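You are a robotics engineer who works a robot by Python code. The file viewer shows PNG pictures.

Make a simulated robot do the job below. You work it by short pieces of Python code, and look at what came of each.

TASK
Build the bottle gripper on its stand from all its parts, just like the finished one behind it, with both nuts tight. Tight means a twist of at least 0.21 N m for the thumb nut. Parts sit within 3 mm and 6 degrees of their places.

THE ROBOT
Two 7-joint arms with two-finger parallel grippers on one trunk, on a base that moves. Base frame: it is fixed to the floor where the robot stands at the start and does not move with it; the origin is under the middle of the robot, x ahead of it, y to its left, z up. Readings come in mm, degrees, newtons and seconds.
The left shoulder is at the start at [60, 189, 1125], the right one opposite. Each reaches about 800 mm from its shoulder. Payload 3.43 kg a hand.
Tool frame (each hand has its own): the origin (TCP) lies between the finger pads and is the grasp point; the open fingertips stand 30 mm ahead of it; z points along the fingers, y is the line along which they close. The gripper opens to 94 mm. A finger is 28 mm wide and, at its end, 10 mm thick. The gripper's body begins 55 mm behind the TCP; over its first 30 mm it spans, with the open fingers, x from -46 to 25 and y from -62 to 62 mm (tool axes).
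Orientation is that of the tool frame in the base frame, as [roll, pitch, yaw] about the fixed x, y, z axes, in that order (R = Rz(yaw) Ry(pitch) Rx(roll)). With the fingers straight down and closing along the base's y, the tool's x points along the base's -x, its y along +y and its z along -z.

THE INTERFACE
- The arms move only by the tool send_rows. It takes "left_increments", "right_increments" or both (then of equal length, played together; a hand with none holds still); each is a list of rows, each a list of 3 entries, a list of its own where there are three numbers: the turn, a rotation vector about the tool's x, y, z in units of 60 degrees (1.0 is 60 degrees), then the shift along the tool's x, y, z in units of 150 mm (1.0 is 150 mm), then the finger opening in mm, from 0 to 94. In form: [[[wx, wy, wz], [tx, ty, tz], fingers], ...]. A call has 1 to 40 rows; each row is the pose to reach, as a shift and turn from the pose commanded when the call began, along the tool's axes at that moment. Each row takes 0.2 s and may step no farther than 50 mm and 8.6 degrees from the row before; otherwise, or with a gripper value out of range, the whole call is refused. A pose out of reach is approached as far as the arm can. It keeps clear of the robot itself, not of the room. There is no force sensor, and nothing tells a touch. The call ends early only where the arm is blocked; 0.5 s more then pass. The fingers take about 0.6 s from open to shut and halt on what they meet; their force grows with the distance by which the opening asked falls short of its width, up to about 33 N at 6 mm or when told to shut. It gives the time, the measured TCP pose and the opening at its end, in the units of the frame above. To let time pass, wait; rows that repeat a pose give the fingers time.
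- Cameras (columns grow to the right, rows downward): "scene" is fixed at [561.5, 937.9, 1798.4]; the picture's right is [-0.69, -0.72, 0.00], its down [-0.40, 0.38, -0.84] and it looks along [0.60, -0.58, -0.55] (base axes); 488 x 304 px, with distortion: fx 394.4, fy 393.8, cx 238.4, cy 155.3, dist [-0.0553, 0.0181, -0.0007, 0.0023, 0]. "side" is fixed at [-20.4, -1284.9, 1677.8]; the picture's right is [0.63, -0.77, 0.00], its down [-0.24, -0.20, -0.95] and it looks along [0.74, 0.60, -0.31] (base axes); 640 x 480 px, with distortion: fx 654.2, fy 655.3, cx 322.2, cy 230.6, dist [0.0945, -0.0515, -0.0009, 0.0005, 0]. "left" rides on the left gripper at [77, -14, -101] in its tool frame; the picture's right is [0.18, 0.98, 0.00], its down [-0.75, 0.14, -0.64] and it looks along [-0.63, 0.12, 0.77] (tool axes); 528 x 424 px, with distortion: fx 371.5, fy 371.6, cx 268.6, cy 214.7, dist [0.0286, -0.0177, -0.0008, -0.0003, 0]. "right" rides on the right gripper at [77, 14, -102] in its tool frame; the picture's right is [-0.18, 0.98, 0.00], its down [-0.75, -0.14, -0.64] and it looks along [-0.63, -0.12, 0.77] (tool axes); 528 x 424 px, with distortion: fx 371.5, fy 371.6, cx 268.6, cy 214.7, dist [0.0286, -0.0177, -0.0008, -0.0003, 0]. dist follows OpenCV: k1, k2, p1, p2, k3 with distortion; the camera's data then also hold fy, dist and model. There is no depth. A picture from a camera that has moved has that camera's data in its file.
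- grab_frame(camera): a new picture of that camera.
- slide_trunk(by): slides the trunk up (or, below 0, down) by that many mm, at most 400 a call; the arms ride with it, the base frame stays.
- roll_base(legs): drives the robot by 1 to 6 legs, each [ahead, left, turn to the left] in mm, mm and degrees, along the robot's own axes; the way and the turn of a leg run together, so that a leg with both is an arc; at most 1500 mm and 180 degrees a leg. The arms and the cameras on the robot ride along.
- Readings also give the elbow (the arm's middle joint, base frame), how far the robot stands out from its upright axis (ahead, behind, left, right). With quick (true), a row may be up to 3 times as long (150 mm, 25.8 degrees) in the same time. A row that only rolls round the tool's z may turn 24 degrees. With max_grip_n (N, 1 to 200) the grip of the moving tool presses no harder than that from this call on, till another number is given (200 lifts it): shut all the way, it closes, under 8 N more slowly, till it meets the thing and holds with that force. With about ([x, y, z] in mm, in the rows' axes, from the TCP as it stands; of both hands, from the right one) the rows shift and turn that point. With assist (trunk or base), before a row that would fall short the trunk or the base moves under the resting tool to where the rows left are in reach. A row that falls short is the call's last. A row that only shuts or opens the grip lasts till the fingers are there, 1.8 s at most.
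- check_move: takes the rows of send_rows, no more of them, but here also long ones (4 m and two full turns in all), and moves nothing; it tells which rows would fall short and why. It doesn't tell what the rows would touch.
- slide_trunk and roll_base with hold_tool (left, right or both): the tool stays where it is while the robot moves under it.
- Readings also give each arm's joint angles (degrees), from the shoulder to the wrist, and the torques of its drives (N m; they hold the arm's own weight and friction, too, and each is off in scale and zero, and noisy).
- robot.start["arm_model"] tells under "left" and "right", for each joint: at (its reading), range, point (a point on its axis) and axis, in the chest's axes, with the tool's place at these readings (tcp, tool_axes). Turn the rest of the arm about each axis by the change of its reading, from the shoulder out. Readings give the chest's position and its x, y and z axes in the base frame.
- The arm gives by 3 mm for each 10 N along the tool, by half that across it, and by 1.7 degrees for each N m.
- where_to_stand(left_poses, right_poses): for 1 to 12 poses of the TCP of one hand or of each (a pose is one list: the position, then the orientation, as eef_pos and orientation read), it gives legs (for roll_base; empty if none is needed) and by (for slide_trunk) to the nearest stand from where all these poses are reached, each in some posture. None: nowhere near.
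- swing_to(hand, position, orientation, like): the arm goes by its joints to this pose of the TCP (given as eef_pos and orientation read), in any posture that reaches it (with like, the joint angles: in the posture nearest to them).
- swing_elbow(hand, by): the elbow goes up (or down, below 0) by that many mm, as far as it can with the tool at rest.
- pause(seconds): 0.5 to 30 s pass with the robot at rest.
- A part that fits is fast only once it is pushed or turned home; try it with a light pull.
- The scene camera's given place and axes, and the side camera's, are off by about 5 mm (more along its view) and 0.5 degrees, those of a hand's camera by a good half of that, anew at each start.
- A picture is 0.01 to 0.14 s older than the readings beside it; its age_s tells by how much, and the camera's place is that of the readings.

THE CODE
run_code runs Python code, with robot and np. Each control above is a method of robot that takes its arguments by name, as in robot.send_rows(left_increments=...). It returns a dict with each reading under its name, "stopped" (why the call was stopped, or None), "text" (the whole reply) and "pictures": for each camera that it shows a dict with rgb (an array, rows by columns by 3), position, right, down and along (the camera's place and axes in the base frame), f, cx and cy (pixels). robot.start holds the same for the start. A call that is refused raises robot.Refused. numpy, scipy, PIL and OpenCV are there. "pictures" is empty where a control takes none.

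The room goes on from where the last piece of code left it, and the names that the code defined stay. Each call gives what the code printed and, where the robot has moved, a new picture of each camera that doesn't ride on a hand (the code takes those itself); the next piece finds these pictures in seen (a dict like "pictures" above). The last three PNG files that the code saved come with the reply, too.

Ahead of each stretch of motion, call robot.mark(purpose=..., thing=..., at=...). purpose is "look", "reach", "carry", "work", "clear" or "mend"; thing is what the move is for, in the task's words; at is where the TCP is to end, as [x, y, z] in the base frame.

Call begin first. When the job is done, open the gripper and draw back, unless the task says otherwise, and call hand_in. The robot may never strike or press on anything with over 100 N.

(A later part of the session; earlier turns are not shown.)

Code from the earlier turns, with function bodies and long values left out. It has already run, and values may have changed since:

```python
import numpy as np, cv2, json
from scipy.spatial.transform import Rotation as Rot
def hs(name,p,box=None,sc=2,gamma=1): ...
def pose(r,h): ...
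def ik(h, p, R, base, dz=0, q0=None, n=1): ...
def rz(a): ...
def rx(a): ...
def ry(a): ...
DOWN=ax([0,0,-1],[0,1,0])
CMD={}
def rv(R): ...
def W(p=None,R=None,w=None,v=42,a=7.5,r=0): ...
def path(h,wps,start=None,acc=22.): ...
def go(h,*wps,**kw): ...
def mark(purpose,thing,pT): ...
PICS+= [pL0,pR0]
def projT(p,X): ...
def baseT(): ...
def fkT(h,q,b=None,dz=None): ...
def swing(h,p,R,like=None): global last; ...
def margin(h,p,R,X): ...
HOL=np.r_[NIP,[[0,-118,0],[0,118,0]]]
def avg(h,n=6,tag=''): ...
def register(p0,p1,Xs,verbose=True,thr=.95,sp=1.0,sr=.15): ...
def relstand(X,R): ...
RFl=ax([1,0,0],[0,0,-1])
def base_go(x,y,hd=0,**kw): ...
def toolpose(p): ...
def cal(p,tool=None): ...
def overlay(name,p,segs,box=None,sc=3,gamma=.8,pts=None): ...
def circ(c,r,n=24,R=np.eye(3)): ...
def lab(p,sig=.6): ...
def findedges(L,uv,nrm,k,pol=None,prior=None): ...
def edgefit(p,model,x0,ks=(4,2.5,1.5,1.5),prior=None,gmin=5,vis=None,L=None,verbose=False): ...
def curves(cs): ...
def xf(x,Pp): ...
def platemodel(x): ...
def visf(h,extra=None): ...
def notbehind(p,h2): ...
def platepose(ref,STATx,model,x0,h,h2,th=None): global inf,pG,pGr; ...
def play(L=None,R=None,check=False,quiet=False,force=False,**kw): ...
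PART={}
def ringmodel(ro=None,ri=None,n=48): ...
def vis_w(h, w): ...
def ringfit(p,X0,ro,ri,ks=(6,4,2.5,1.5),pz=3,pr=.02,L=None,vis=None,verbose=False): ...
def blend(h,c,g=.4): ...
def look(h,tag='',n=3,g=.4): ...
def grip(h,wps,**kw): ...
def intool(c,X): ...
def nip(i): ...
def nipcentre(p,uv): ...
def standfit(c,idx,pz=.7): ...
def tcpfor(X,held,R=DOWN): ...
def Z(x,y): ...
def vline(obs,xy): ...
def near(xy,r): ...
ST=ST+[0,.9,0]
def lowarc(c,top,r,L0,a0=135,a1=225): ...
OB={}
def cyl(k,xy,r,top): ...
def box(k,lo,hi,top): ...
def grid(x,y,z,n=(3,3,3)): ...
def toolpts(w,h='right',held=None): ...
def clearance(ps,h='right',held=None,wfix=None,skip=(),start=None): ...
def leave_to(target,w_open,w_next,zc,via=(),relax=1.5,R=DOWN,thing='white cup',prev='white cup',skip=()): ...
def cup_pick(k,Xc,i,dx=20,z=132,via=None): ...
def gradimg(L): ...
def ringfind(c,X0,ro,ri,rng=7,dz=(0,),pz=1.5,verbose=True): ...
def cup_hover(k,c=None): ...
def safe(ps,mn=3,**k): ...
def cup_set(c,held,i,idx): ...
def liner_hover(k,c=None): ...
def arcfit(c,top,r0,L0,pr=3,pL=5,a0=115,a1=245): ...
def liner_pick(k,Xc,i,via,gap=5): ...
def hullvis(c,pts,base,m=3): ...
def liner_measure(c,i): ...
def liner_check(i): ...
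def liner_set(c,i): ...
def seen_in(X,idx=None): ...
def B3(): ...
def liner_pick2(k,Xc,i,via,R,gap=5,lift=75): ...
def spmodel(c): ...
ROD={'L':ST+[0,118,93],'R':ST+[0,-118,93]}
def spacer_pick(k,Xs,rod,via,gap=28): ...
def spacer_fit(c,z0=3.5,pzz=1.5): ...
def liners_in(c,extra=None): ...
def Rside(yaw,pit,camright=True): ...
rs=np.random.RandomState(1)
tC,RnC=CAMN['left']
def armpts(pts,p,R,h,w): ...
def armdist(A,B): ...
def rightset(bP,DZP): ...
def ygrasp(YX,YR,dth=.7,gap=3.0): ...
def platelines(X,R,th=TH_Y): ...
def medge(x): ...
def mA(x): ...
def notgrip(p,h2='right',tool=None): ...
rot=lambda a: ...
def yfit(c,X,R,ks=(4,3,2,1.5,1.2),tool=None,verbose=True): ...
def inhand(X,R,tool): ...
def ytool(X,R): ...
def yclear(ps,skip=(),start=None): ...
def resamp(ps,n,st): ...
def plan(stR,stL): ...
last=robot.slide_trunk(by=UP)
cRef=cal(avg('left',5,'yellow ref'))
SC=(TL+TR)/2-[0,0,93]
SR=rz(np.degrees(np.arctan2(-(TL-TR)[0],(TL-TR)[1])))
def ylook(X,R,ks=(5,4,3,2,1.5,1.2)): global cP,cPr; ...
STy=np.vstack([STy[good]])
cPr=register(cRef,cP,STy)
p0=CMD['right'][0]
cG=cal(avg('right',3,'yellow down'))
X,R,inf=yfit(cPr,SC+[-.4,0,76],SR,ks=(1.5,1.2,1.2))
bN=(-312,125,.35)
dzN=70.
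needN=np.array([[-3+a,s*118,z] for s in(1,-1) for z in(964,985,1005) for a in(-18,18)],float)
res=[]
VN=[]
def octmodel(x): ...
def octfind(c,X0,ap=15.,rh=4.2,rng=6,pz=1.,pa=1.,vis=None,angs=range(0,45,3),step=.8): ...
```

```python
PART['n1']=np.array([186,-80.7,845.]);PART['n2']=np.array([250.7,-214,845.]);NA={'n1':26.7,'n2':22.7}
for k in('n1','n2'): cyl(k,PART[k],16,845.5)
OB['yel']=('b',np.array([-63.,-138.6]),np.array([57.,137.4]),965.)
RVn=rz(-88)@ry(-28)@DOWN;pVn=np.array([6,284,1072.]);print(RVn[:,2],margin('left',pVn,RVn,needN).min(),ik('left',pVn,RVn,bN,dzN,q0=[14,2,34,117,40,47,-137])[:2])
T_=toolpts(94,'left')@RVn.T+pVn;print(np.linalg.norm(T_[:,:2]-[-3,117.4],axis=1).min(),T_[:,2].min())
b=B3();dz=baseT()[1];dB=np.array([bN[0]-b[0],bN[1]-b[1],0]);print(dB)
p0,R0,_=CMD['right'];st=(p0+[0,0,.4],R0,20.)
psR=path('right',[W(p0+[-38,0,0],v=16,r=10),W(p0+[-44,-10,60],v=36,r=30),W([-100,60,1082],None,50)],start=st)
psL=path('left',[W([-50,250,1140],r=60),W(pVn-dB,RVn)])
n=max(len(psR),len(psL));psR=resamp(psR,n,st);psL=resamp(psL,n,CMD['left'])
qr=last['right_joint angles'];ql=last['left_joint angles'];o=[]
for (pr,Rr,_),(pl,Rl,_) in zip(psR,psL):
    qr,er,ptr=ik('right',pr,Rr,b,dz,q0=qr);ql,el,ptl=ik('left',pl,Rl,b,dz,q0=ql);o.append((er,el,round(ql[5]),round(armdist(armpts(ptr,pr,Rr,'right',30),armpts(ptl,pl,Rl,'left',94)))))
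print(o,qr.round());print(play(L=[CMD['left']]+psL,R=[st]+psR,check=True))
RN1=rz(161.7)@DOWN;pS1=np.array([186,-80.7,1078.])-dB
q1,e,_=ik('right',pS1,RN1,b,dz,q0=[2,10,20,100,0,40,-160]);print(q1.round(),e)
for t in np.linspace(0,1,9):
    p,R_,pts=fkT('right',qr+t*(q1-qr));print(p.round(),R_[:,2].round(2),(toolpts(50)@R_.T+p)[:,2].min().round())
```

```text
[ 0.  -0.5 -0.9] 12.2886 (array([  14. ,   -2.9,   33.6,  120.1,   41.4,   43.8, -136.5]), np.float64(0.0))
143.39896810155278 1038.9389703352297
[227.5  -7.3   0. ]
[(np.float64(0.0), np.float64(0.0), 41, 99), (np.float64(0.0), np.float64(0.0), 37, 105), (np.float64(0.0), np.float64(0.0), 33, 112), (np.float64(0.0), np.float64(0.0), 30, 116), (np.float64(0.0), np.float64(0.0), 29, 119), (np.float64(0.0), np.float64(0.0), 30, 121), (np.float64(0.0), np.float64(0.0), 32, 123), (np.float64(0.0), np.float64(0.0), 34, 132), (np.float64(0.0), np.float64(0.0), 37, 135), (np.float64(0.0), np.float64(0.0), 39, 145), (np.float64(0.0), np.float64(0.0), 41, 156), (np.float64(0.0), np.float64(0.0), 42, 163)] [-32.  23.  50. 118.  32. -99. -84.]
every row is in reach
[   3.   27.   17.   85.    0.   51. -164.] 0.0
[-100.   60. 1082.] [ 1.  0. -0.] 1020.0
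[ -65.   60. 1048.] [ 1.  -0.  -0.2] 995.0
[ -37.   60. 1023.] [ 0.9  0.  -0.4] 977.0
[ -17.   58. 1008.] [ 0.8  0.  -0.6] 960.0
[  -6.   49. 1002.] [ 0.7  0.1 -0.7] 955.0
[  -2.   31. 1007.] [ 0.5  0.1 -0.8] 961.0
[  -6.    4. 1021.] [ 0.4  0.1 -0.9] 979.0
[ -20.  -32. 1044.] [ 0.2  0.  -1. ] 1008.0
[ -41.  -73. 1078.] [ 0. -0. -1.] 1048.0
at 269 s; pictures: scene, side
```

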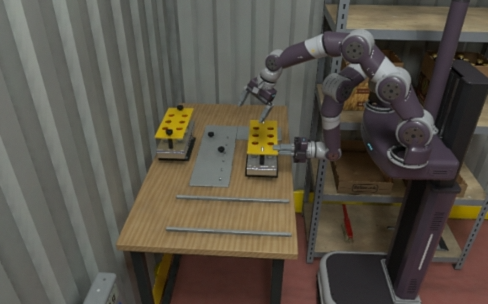

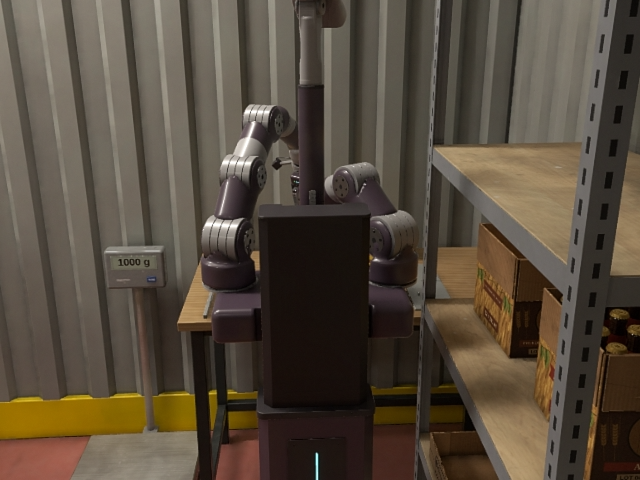

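```python
R2=rz(8)@ry(52)@RFl
psR=path('right',[W(p0+[-38,0,0],v=16,r=10),W(p0+[-46,-10,65],rz(2)@ry(8)@RFl,v=36,r=30),W([-90,10,1092],R2,50)],start=st)
psL=path('left',[W([-50,250,1140],r=60),W(pVn-dB,RVn)])
n=max(len(psR),len(psL));psR=resamp(psR,n,st);psL=resamp(psL,n,CMD['left'])
qr=last['right_joint angles'];ql=last['left_joint angles'];o=[]
for (pr,Rr,_),(pl,Rl,_) in zip(psR,psL):
    qr,er,ptr=ik('right',pr,Rr,b,dz,q0=qr);ql,el,ptl=ik('left',pl,Rl,b,dz,q0=ql);o.append((er,el,round(qr[5]),round(armdist(armpts(ptr,pr,Rr,'right',30),armpts(ptl,pl,Rl,'left',94)))))
o=np.array(o);print(o.max(0),o.min(0),qr.round());t=play(L=[CMD['left']]+psL,R=[st]+psR,check=True);print(t)
print(clearance(psR[4:],start=psR[3]))
pS1=np.array([186,-80.7,1080.])-dB;q1,e,_=ik('right',pS1,RN1,b,dz,q0=[2,25,20,88,0,48,-160]);print(q1.round(),e);zs=[]
for t_ in np.linspace(0,1,9):
    p,R_,pts=fkT('right',qr+t_*(q1-qr));zs.append((toolpts(50)@R_.T+p)[:,2].min().round())
print(zs);assert 'every row' in t and min(zs)>1015 and o[:,3].min()>50
mark('clear','yellow plate',psR[-1][0]);play(R=[st],quiet=True);print(last['right_gripper_width'])
cP=cal(avg('left',3,'yellow free'));cPr=register(cRef,cP,STy);X,R,inf=yfit(cPr,SC+[-.4,0,76.5],SR,ks=(1.5,1.2,1.2));relstand(X,R)
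play(L=psL,R=psR)
```

```text
[  0.   0. -12. 227.] [   0.    0. -100.   99.] [-10.   6.  20. 127.   7. -12. -95.]
every row is in reach
[(27.5, 'yel'), (41.4, 'l2'), (45.9, 'c2'), (77.2, 'spL')]
[   3.   26.   18.   85.    0.   51. -164.] 0.0
[np.float64(1047.0), np.float64(1041.0), np.float64(1036.0), np.float64(1034.0), np.float64(1034.0), np.float64(1036.0), np.float64(1039.0), np.float64(1044.0), np.float64(1050.0)]
19.9
reg [1 1 1 1 1 1 1 1 0 1 1 1 1 1 1] [0.09, 0.53, -0.13, -0.02, -0.01, 0.0] res 0.1 shift [-0.06, 0.35]
edges 268 of 340 med res 0.08 inl 245
centre [-0.19, 0.34, 76.86] rot [-0.05, -0.29, -0.01] rod holes [[-0.2, 0.34, 76.95], [-0.18, 0.34, 76.76]]
left t 273.0 at [-223.   293.4 1076.6] err [-1.5  2.   4.6] rot err [-0.1, -0.0, 0.1] w 93.5 q [14.3, 2.5, 23.9, 125.9, 42.5, 42.7, -138.1] tq [-0.23, -6.3, -6.67, -1.53, 0.25, 0.42, -0.02] chest z 1195.5
right t 273.0 at [ -90.7    9.8 1091.2] err [-0.7 -0.2 -0.8] rot err [-0.21, 0.07, 0.1] w 50.1 q [-9.8, 6.0, 20.2, 127.4, 6.7, -11.6, -95.1] tq [-0.41, -8.15, -7.44, -3.45, -0.03, -0.76, -0.01] chest z 1195.5
at 273 s; pictures: scene, side
```

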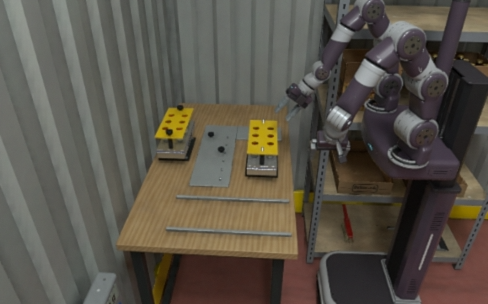

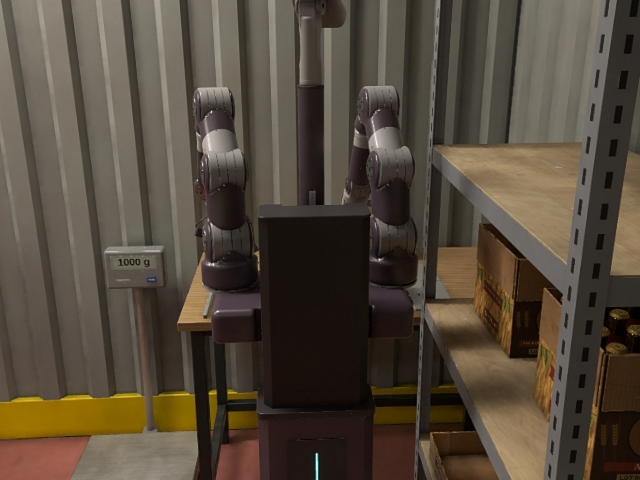

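```python
mark('reach','thumb nut',[186,-80.7,865.5])
r=swing('right',pS1,RN1,q1);assert r['stopped'] is None
b=B3();r=base_go(bN[0],bN[1],b[2]);print(r['stopped'],baseT());assert r['stopped'] is None
ps=path('right',[W([186,-80.7,960],RN1,50,r=30),W([186,-80.7,888],v=26)]);safe(ps)
play(R=ps)
c=look('right','n1 hover',4)
x,inf=octfind(c,PART['n1'],ap=14.75,rh=4.4,rng=7,pz=2,pa=.02,angs=(24,27,30));print(x.round(2),inf['inl'],inf['n']);Xn=x
overlay('a.png',c,[octmodel(x)[0]],box=(160,180,380,424),sc=4,gamma=.6)
cLn=cal(avg('left',4,'rods'));hs('b.png',cLn,None,2,.8)
```

```text
None
right t 274.9 at [ -40.6  -74.  1080. ] err [ 0.9 -0.7 -0. ] rot err [0.13, 0.06, 0.1] w 50.1 q [2.9, 29.8, 9.8, 89.4, 0.2, 50.9, -164.3] tq [-0.74, -13.61, -9.08, -4.37, -0.12, -0.2, 0.03] chest z 1190.7
t 277.3; stopped None; robot x, y, heading [1215.7, -243.4, 42.8]; stands out [595.0, 257.0, 316.0, 272.0]; chest position [1215.6, -239.3, 1188.8]; trunk travel left (down, up) [-761.0, 229.0]; 
left T [  10.8  285.4 1076.4] [-179.9, 28.0, 134.4] w 93.5 q [14.4, 3.3, 20.5, 127.8, 41.9, 43.2, -137.5]
right T [ 190.7  -80.6 1080.3] [-179.9, 0.1, 24.1] w 50.1 q [2.8, 29.5, 9.8, 89.5, 0.2, 51.2, -164.2]
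base T [-310.4  121.     0. ]
None ((np.float64(-307.69757645552244), np.float64(124.09472770185683), np.float64(0.42655427203466445)), np.float64(64.29999999999973))
  clear [(15.4, 'n1'), (33.0, 'board'), (37.0, 'table'), (47.6, 'model')]
right t 279.4 at [189.  -80.  888.8] err [3.  0.7 0.8] rot err [0.13, 0.06, 0.1] w 50.1 q [2.8, 48.7, 20.1, 83.9, 0.3, 27.2, -164.4] tq [0.02, -15.45, -8.6, -2.68, 0.0, -0.12, -0.03] chest z 1188.8
  blend [2.5, 0.3, 0.5] [0.12, 0.07, 0.07]
[187.2 -79.8 848.4  14.8  26.8   4.7] 73 83
at 279 s; pictures: scene, side, a.png, b.png
```

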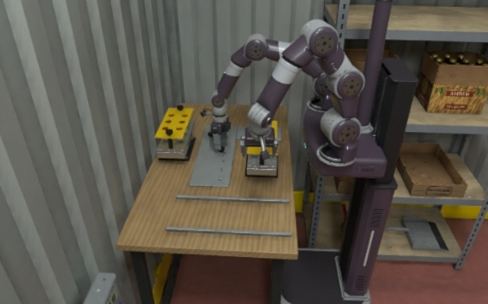

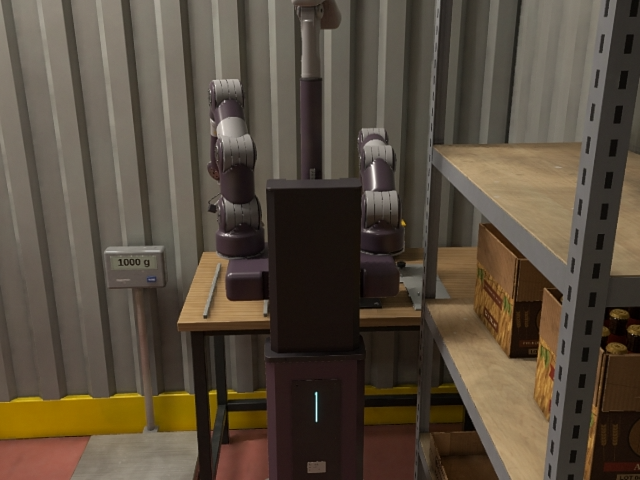

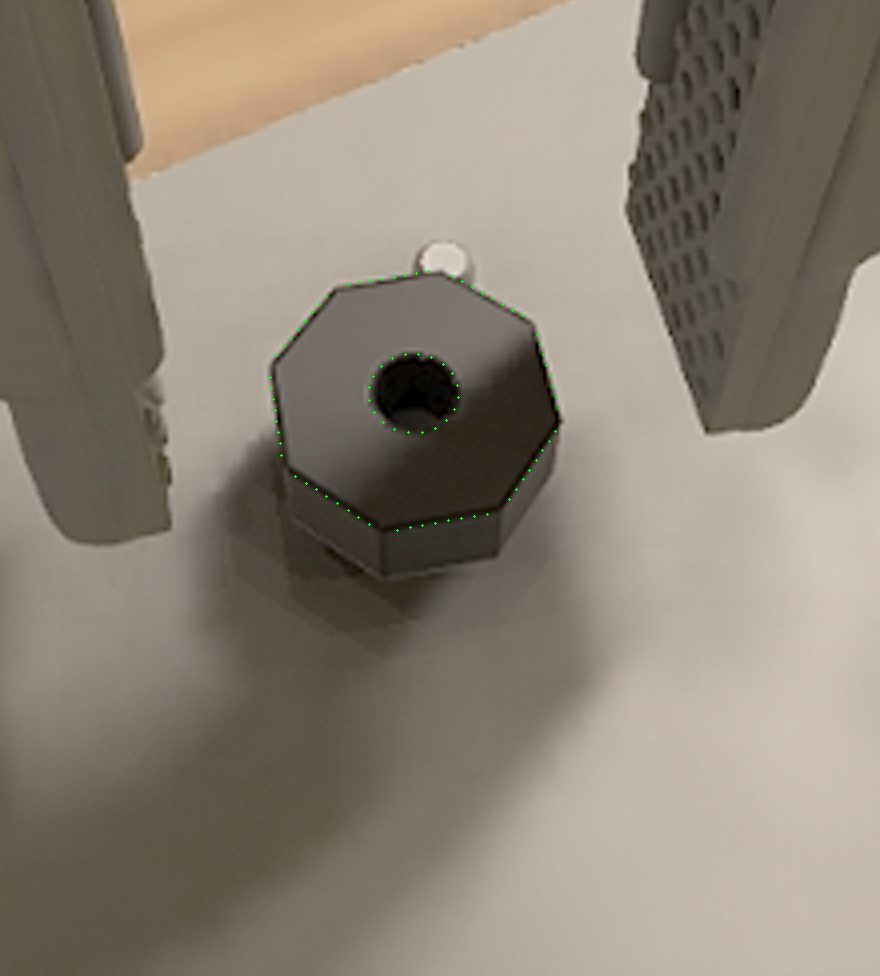

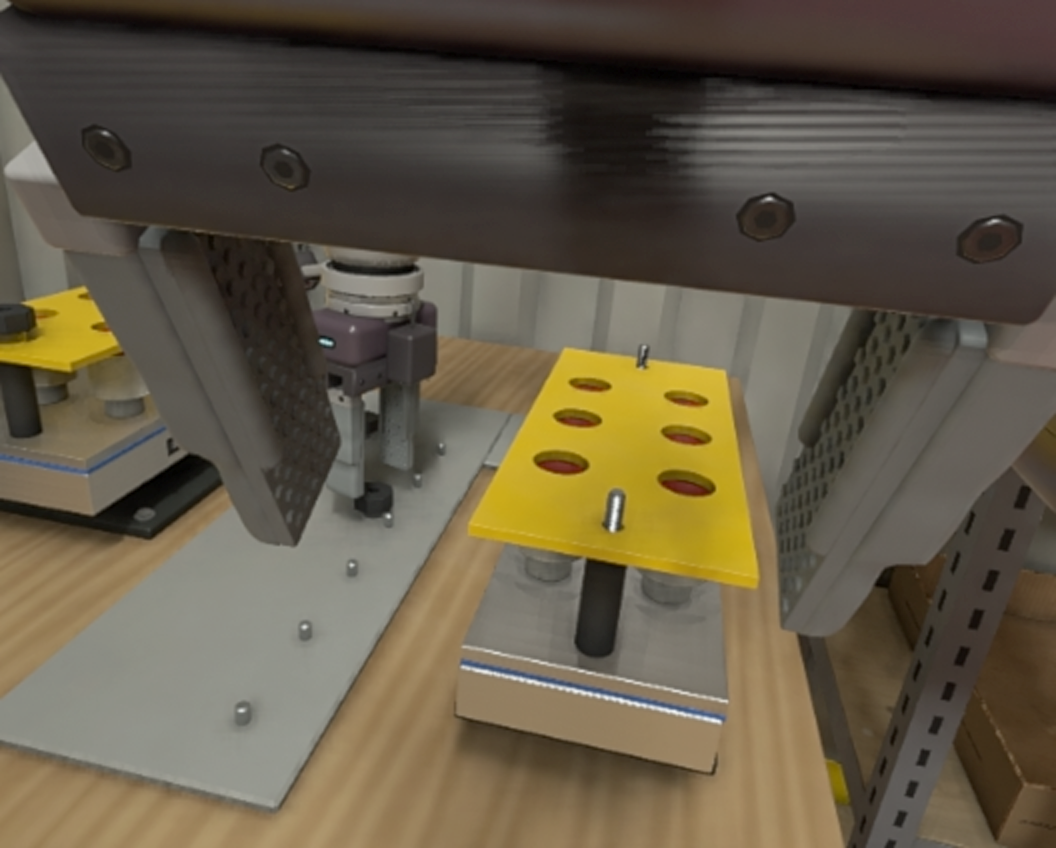

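```python
x,inf=edgefit(c,octmodel,[*Xn[:2],846,15,Xn[4],4.7],ks=(3,2,1.5),prior=np.array([10,10,.01,1,10,1]),vis=vis_w('right',c['w']),gmin=3);print(x.round(2).tolist(),inf['inl']);Xn=x;AP=x[3];RHN=x[5]
NUTH=[(16.3,18),(16.3,30),(9,39)]
def yawof(R): return np.degrees(np.arctan2(-R[1,0],-R[0,0]))
def nut_in_hand(c,z0=18):
    pt,Rt=c['tool'];a=(yawof(Rt)+90)%45
    x,inf=octfind(c,pt+Rt@[0,0,z0],ap=AP,rh=RHN,rng=2.4,pz=2,pa=.02,angs=(a-2,a,a+2),step=.6)
    print('nut in tool',intool(c,x[:3]).round(2).tolist(),'angle',round((x[4]-a+22.5)%45-22.5,2),inf['inl'],inf['n']);return x
Rg=rz(Xn[4]+135)@DOWN
ps=path('right',[W(Xn[:3]+[0,0,18],Rg,44,v=12)]);safe(ps,skip=('n1',))
p,R,_=ps[-1];st=(p,R,0.);YL=196.;end=ROD['L']+[0,0,39+20]
ps2=path('right',[W(p+[0,0,20],v=12),W(p+[-10,10,110],rz(168)@DOWN,v=36,r=40),W([70,50,1046],rz(185)@DOWN,r=50),W(end,rz(YL)@DOWN,v=30)],start=st);safe(ps2,held=NUTH,wfix=30,skip=('n1',),start=st)
t=play(R=ps+ps2,check=True);assert 'every row' in t,t
play(R=ps+[st],quiet=True);print('w',last['right_gripper_width']);assert 26<last['right_gripper_width']<32;OB.pop('n1')
cH=cal(avg('right',3,'nut held'));xh=nut_in_hand(cH);overlay('c.png',cH,[octmodel(xh)[0]],box=(160,180,380,400),sc=4,gamma=.6)
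mark('carry','thumb nut',ROD['L']+[0,0,37]);play(R=ps2)
cV=look('right','nut over',4);xv=nut_in_hand(cV);overlay('a.png',cV,[octmodel(xv)[0]],box=(100,180,440,424),sc=3,gamma=.6)
cLv=cal(avg('left',4,'nut over'));hs('b.png',cLv,(230,140,390,300),6,.7)
```

```text
[186.07, -79.13, 846.0, 15.0, 26.77, 4.84] 73
  clear [(9.0, 'board'), (13.0, 'table'), (45.2, 'model'), (66.0, 'yel')]
  clear [(19.0, 'rodL'), (34.5, 'yel'), (42.5, 'spL'), (44.0, 'l5')]
w 28.3
nut in tool [0.46, 0.07, 16.19] angle -0.19 43 51
right t 284.2 at [  -4.3  117.5 1041.1] err [-1.3  0.1  1.1] rot err [-0.19, -0.05, -0.3] w 28.3 q [-36.4, 8.8, 23.0, 118.3, -0.4, 29.9, -158.5] tq [-0.17, -8.35, -7.51, -3.09, 0.02, -0.06, -0.05] chest z 1189.1
  blend [-1.5, -0.1, 0.4] [-0.16, -0.04, -0.31]
nut in tool [0.17, -0.02, 16.66] angle -0.12 42 47
at 284 s; pictures: scene, side, c.png, a.png, b.png
```

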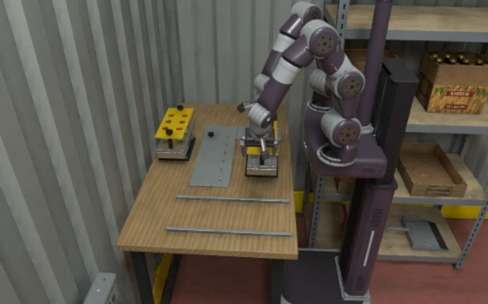

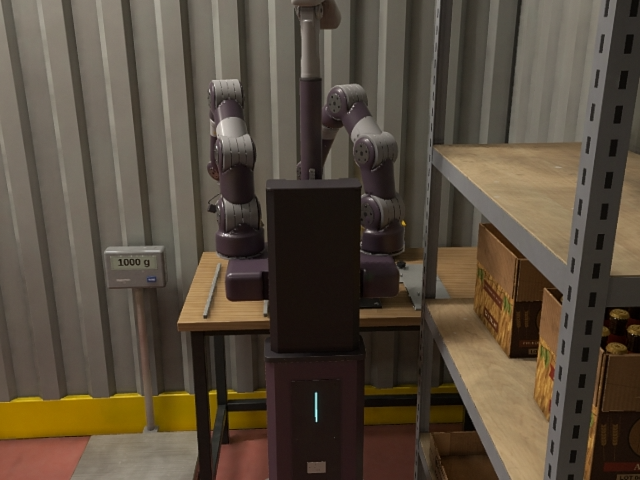

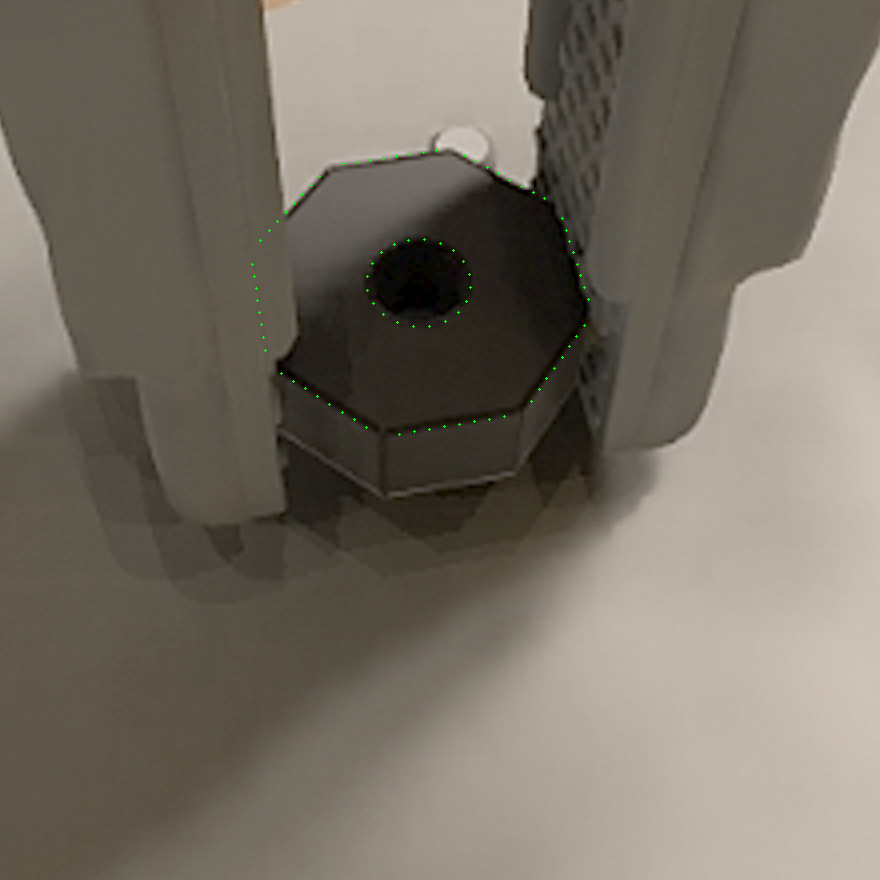

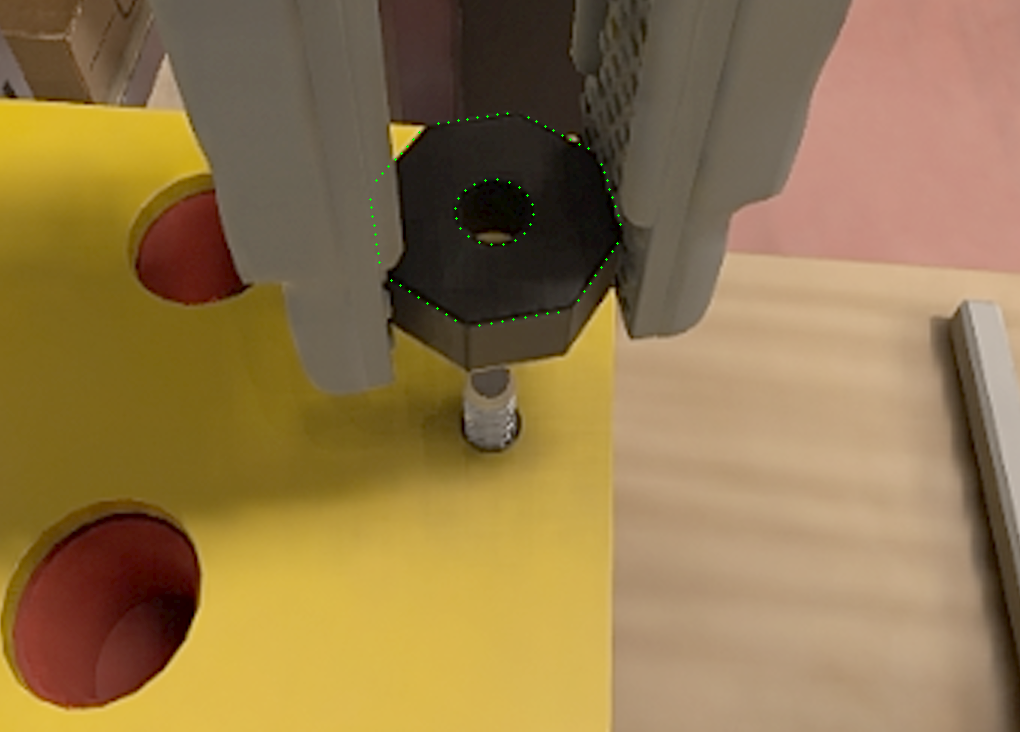

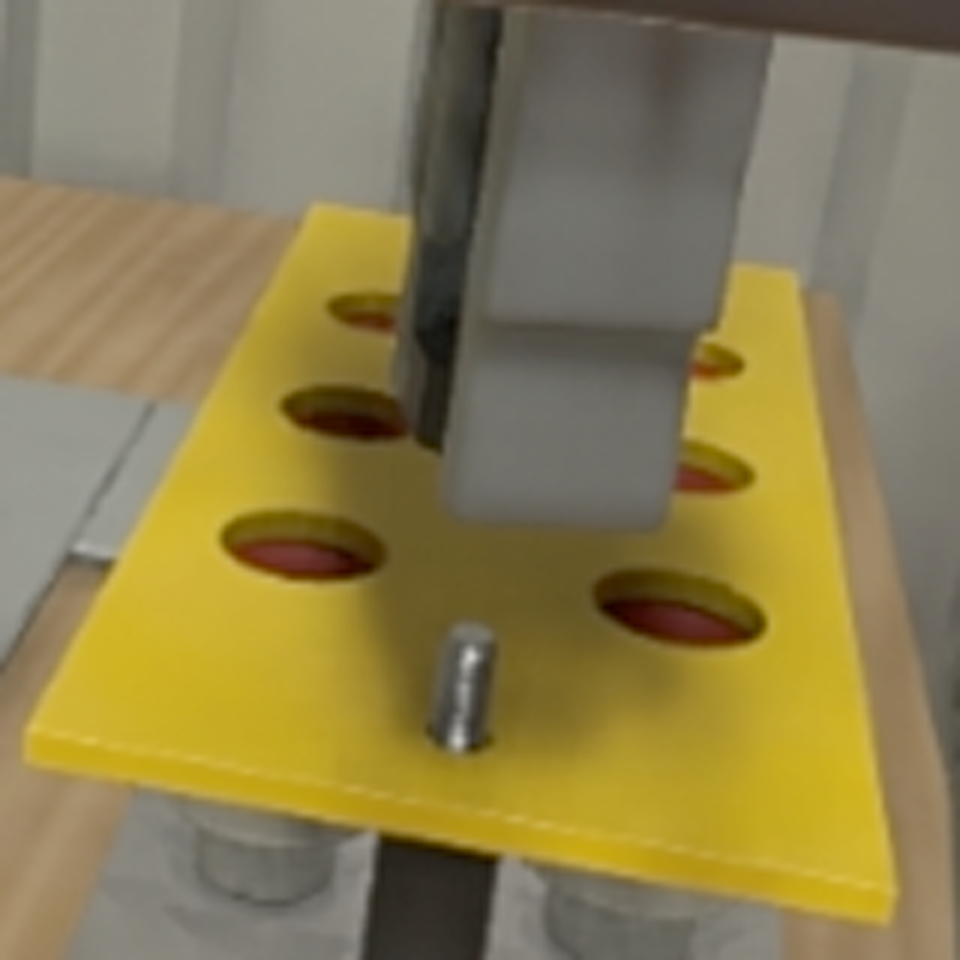

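```python
hs('a.png',cLn,(165,228,210,270),18,.6);hs('b.png',cLn,(0,138,50,190),16,.6)
def ymodel_fit(c,X0,R0,ks=(6,4,2.5,1.5,1.2),extra=None,verbose=True):
    vis=vis_w(c['h'],c['w']) if c['h']=='right' else visf('left',notgrip(c,tool=pose(last,'right')))
    if extra is not None: vis=hullvis(c,extra,vis)
    x,inf=edgefit(c,platemodel,np.r_[X0,np.degrees(rv(R0)),14.22,4.66,0],ks=ks,verbose=verbose,prior=np.array([5,5,5,.05,.05,.3,.02,.02,.02]),vis=vis)
    return x[:3],Rot.from_rotvec(np.radians(x[3:6])).as_matrix(),inf
nuthull=lambda x:np.vstack([circ(x[:3],16.4),circ(x[:3]-[0,0,12],16.4),circ(x[:3]-[0,0,21],9)])
rodhull=np.vstack([circ(ROD['L'],4.2),circ(ROD['L']-[0,0,10],4.2)])
Xy,Ry,inf=ymodel_fit(cV,ST+[0,0,76.7],np.eye(3),extra=nuthull(xv));print(Xy,np.degrees(rv(Ry)),HOL[7]@Ry.T+Xy)
overlay('c.png',cV,platelines(Xy,Ry),sc=2)
```

```text
edges 131 of 340 med res 0.16 inl 111
[ -1.9  -0.2 964. ] [ 0.5 -0.3 -0. ] [ -1.9 117.8 964.9]
at 284 s; pictures: a.png, b.png, c.png
```

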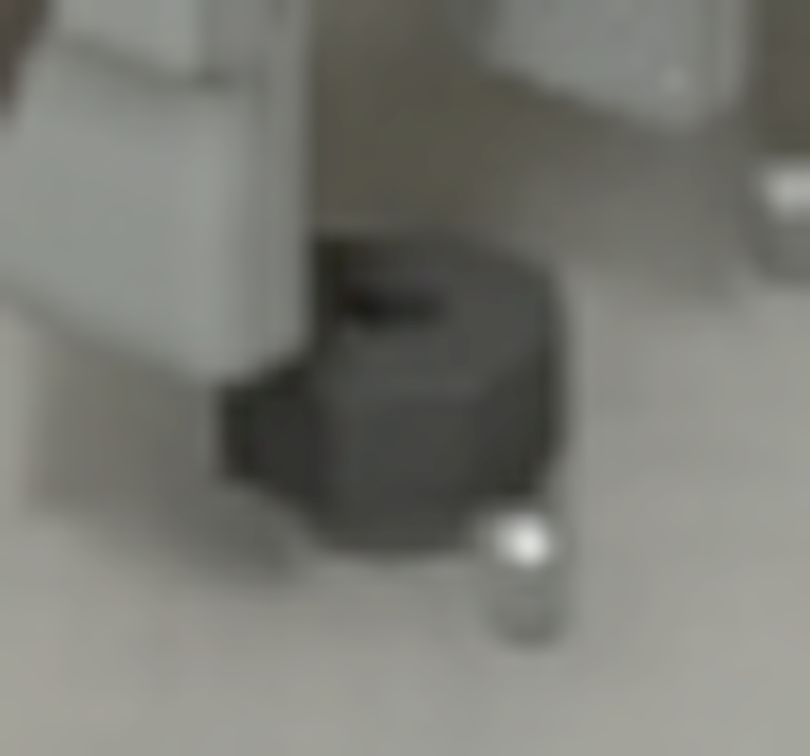

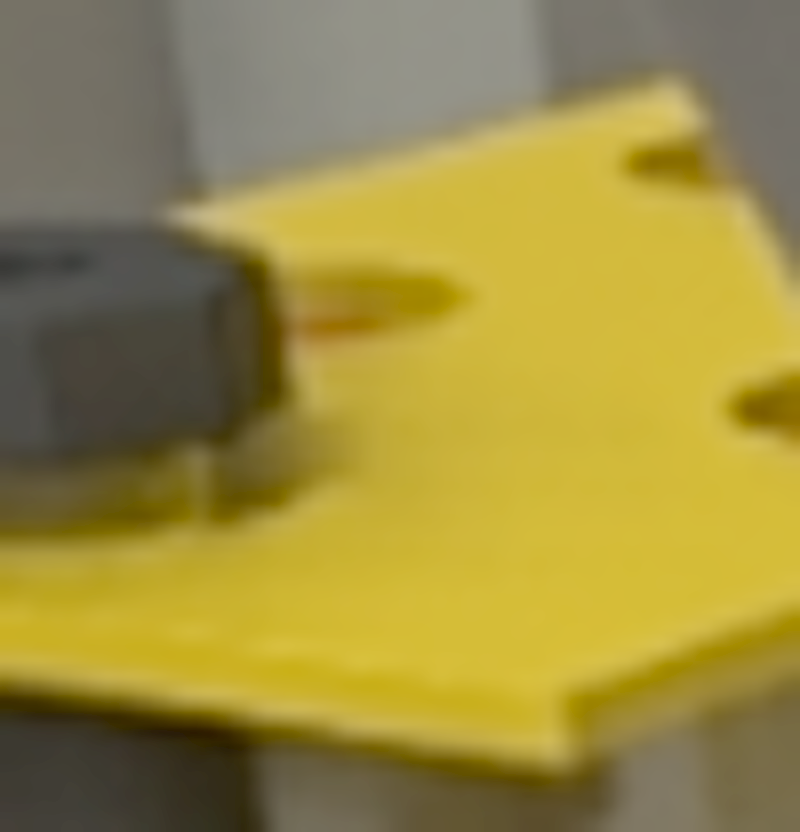

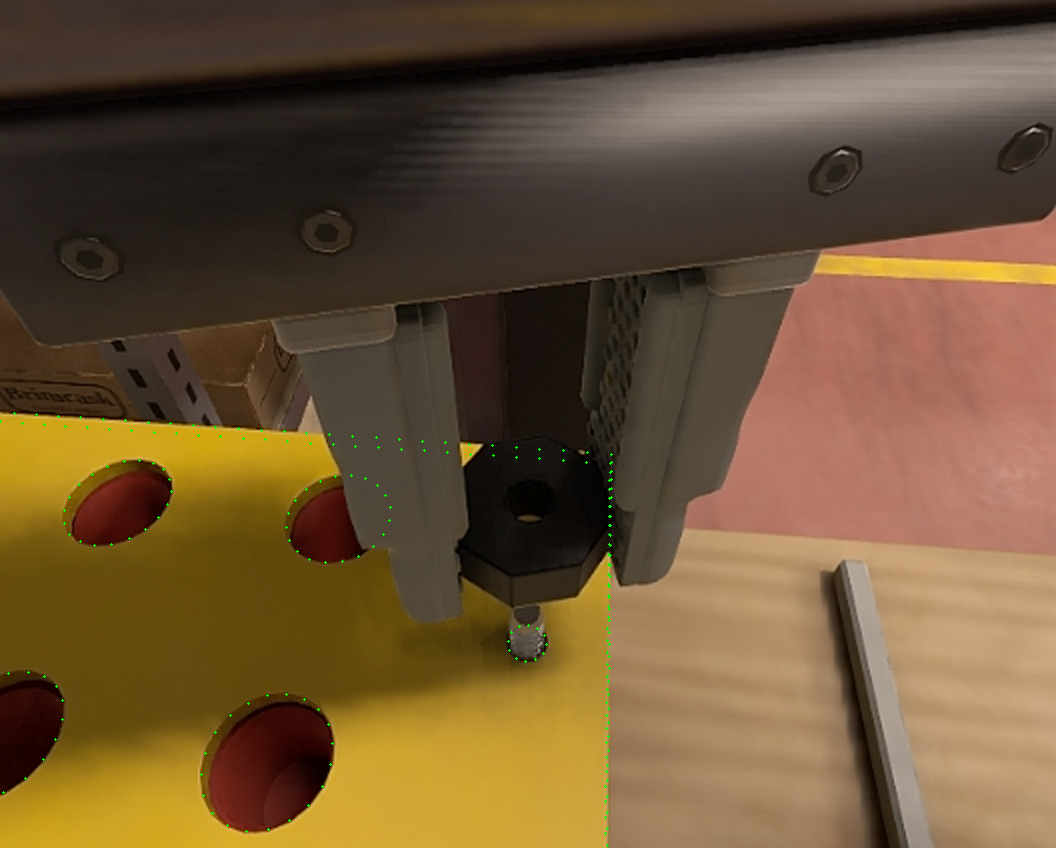

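```python
hL=HOL[7]@Ry.T+Xy
overlay('a.png',cV,[circ(hL+[0,0,16.5],3,16),circ(hL,4.66,16)],box=(240,285,290,340),sc=16,gamma=.7)
print(xv[:3],hL)
Xl,Rl,inf=ymodel_fit(cLn,ST+[0,0,76.7],np.eye(3),ks=(7,5,3,2,1.5,1.2));print(Xl,np.degrees(rv(Rl)));hl=HOL[7]@Rl.T+Xl
overlay('b.png',cLn,[circ(hl+[0,0,16.5],3,16),circ(hl,4.66,16),circ(hl+[0,0,14.5],4,16)],box=(290,235,325,275),sc=22,gamma=.7)
```

```text
[  -4.4  117.3 1023.8] [ -1.9 117.8 964.9]
edges 217 of 340 med res 0.08 inl 207
[ -1.7   0.4 965.5] [-0.  -0.1 -0.3]
at 284 s; pictures: a.png, b.png
```

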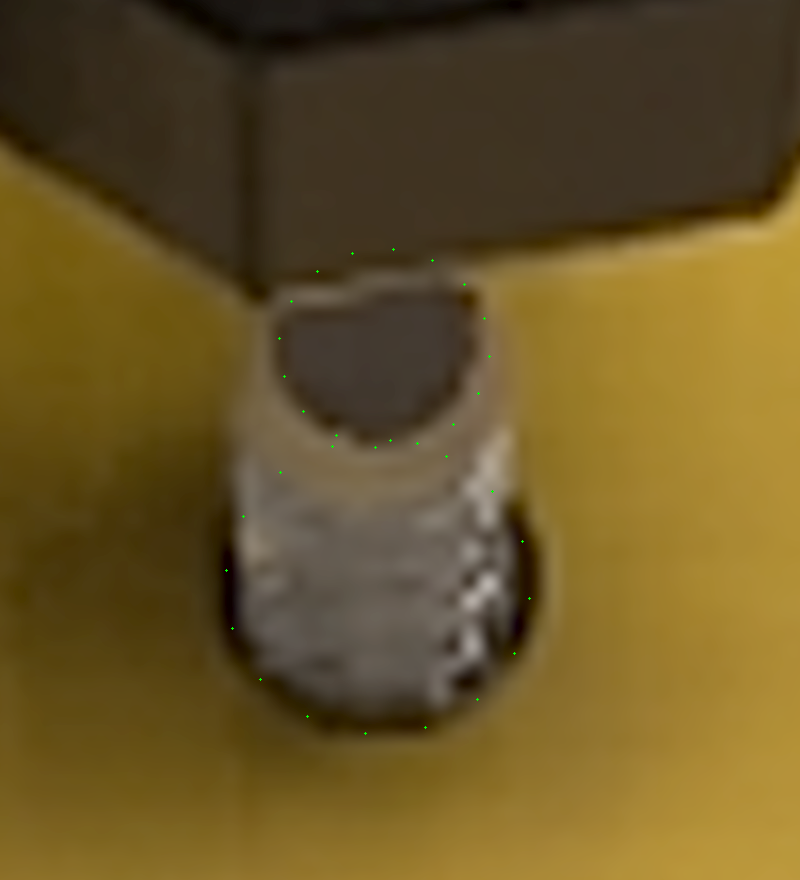

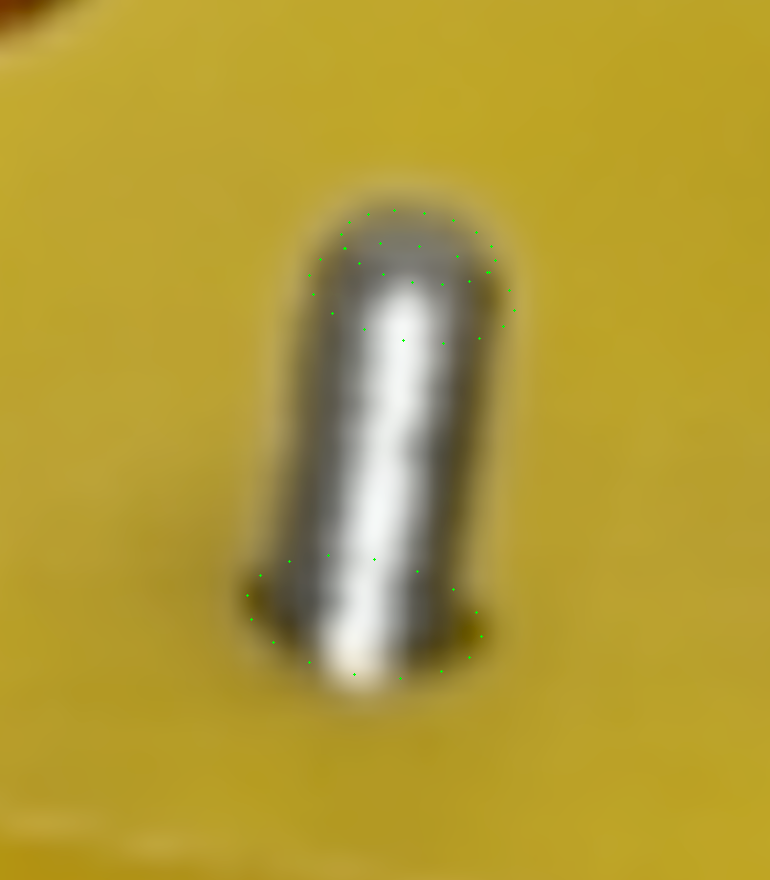

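```python
TIPOFF={'L':np.array([.25,-.25,17.]),'R':np.array([0,0,17.])}
def nut_state(side,z0=16.6,n=4,pic=True):
    global cV,xv,Xy,Ry,cLv
    cV=cal(avg('right',n,'nut'));xv=nut_in_hand(cV,z0)
    Xy,Ry,inf=ymodel_fit(cV,Xy,Ry,ks=(5,3,2,1.5,1.2),extra=nuthull(xv));h=HOL[7 if side=='L' else 6]@Ry.T+Xy
    e=xv[:3]-h-TIPOFF[side]*[1,1,0];print('nut top - rod xy, above plate',e.round(2).tolist(),'hole',h.round(1),'tilt',np.degrees(rv(Ry)).round(2).tolist())
    if pic:
        overlay('a.png',cV,platelines(Xy,Ry)+[octmodel(xv)[0]],box=(60,150,470,424),sc=3,gamma=.7)
        cLv=cal(avg('left',3,'nut'));hs('b.png',cLv,(260,200,360,300) if side=='L' else (285,135,365,215),9 if side=='L' else 11,.7)
    return e
d=hL+TIPOFF['L']-xv[:3];p0=CMD['right'][0];print(d)
go('right',W(p0+[d[0]*.75,d[1],d[2]+21.7+2.5],rz(YL)@DOWN,v=10))
e=nut_state('L')
```

```text
[  2.8   0.2 -41.8]
right t 285.0 at [  -2.1  117.5 1022.9] err [0.4 0.  0.1] rot err [-0.19, -0.05, -0.3] w 28.3 q [-36.1, 11.2, 24.6, 117.5, -0.5, 26.8, -158.7] tq [-0.69, -9.43, -7.34, -2.41, -0.09, -0.12, 0.05] chest z 1189.1
nut in tool [0.15, 0.01, 16.67] angle -0.08 42 47
edges 105 of 340 med res 0.11 inl 100
nut top - rod xy, above plate [-0.11, 0.15, 40.58] hole [ -2.1 117.  965.1] tilt [0.51, -0.3, -0.14]
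at 285 s; pictures: scene, side, a.png, b.png
```

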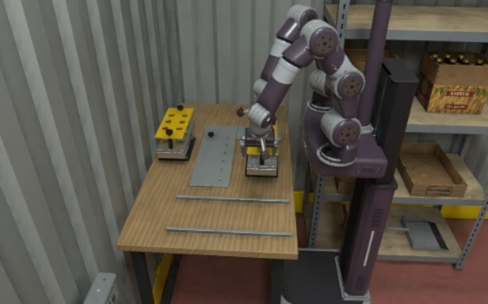

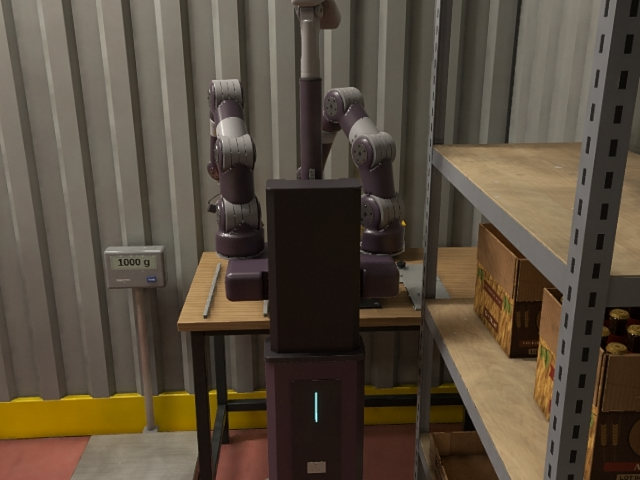

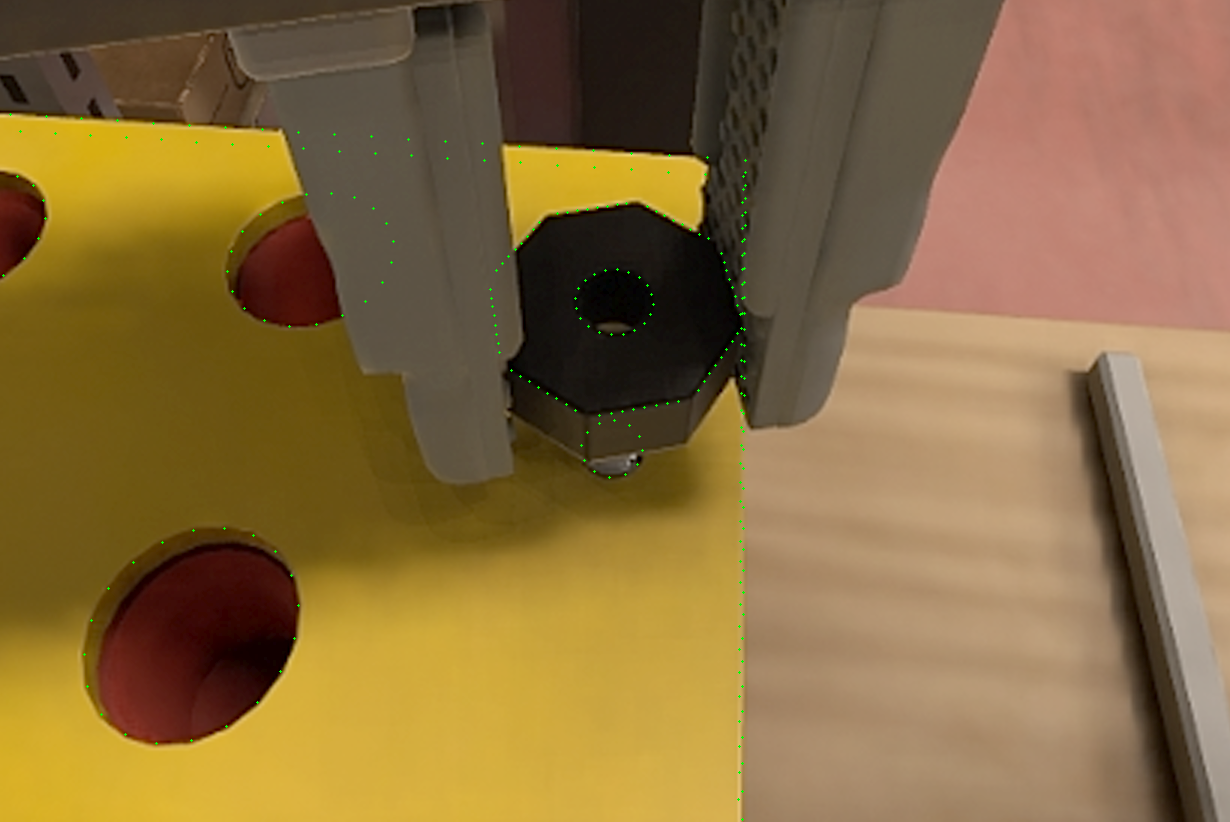

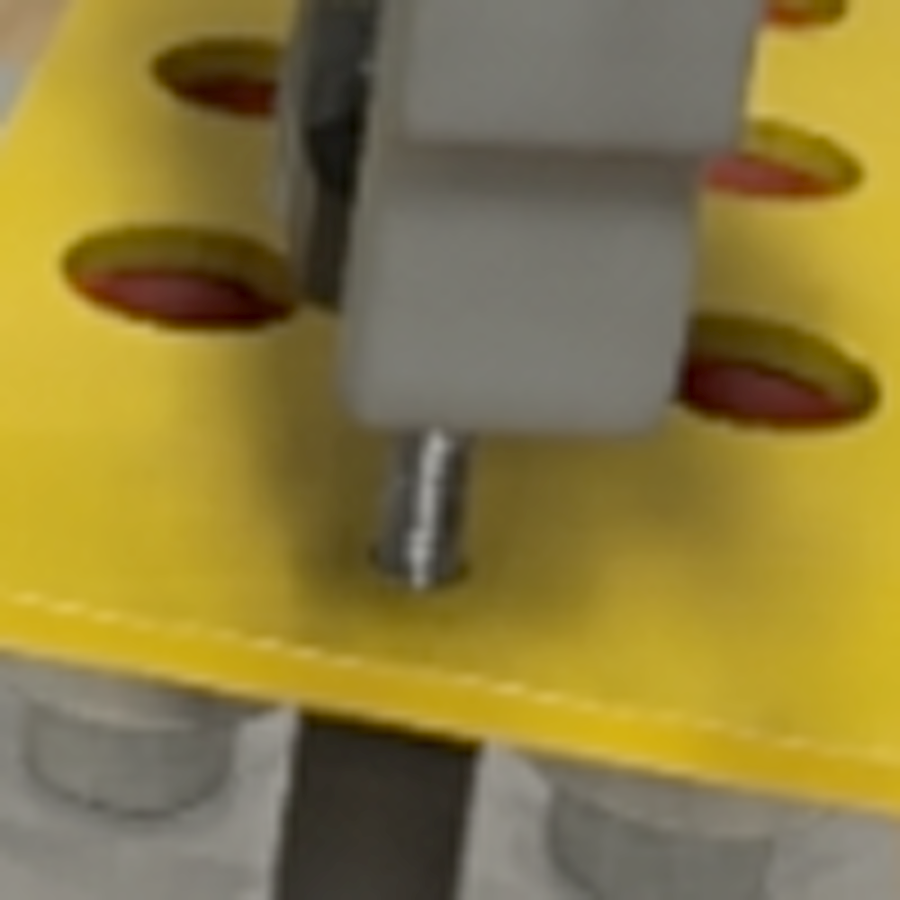

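```python
mark('work','thumb nut',CMD['right'][0]-[0,0,19])
p0=CMD['right'][0];go('right',W(p0+[0,-.1,-6],v=3))
e=nut_state('L')
```

```text
right t 286.0 at [  -2.4  119.3 1016.3] err [ 0.   1.9 -0.5] rot err [-0.29, -0.08, -0.3] w 28.3 q [-36.2, 11.9, 25.2, 117.3, -0.6, 25.6, -158.5] tq [-0.39, -8.58, -7.27, -3.05, -0.07, -0.07, 0.0] chest z 1189.1
nut in tool [0.16, 0.01, 16.66] angle 0.02 43 48
edges 96 of 340 med res 0.1 inl 96
nut top - rod xy, above plate [-0.62, 0.6, 34.29] hole [ -1.3 117.8 964.5] tilt [0.49, -0.3, -0.2]
at 286 s; pictures: scene, side, a.png, b.png
```

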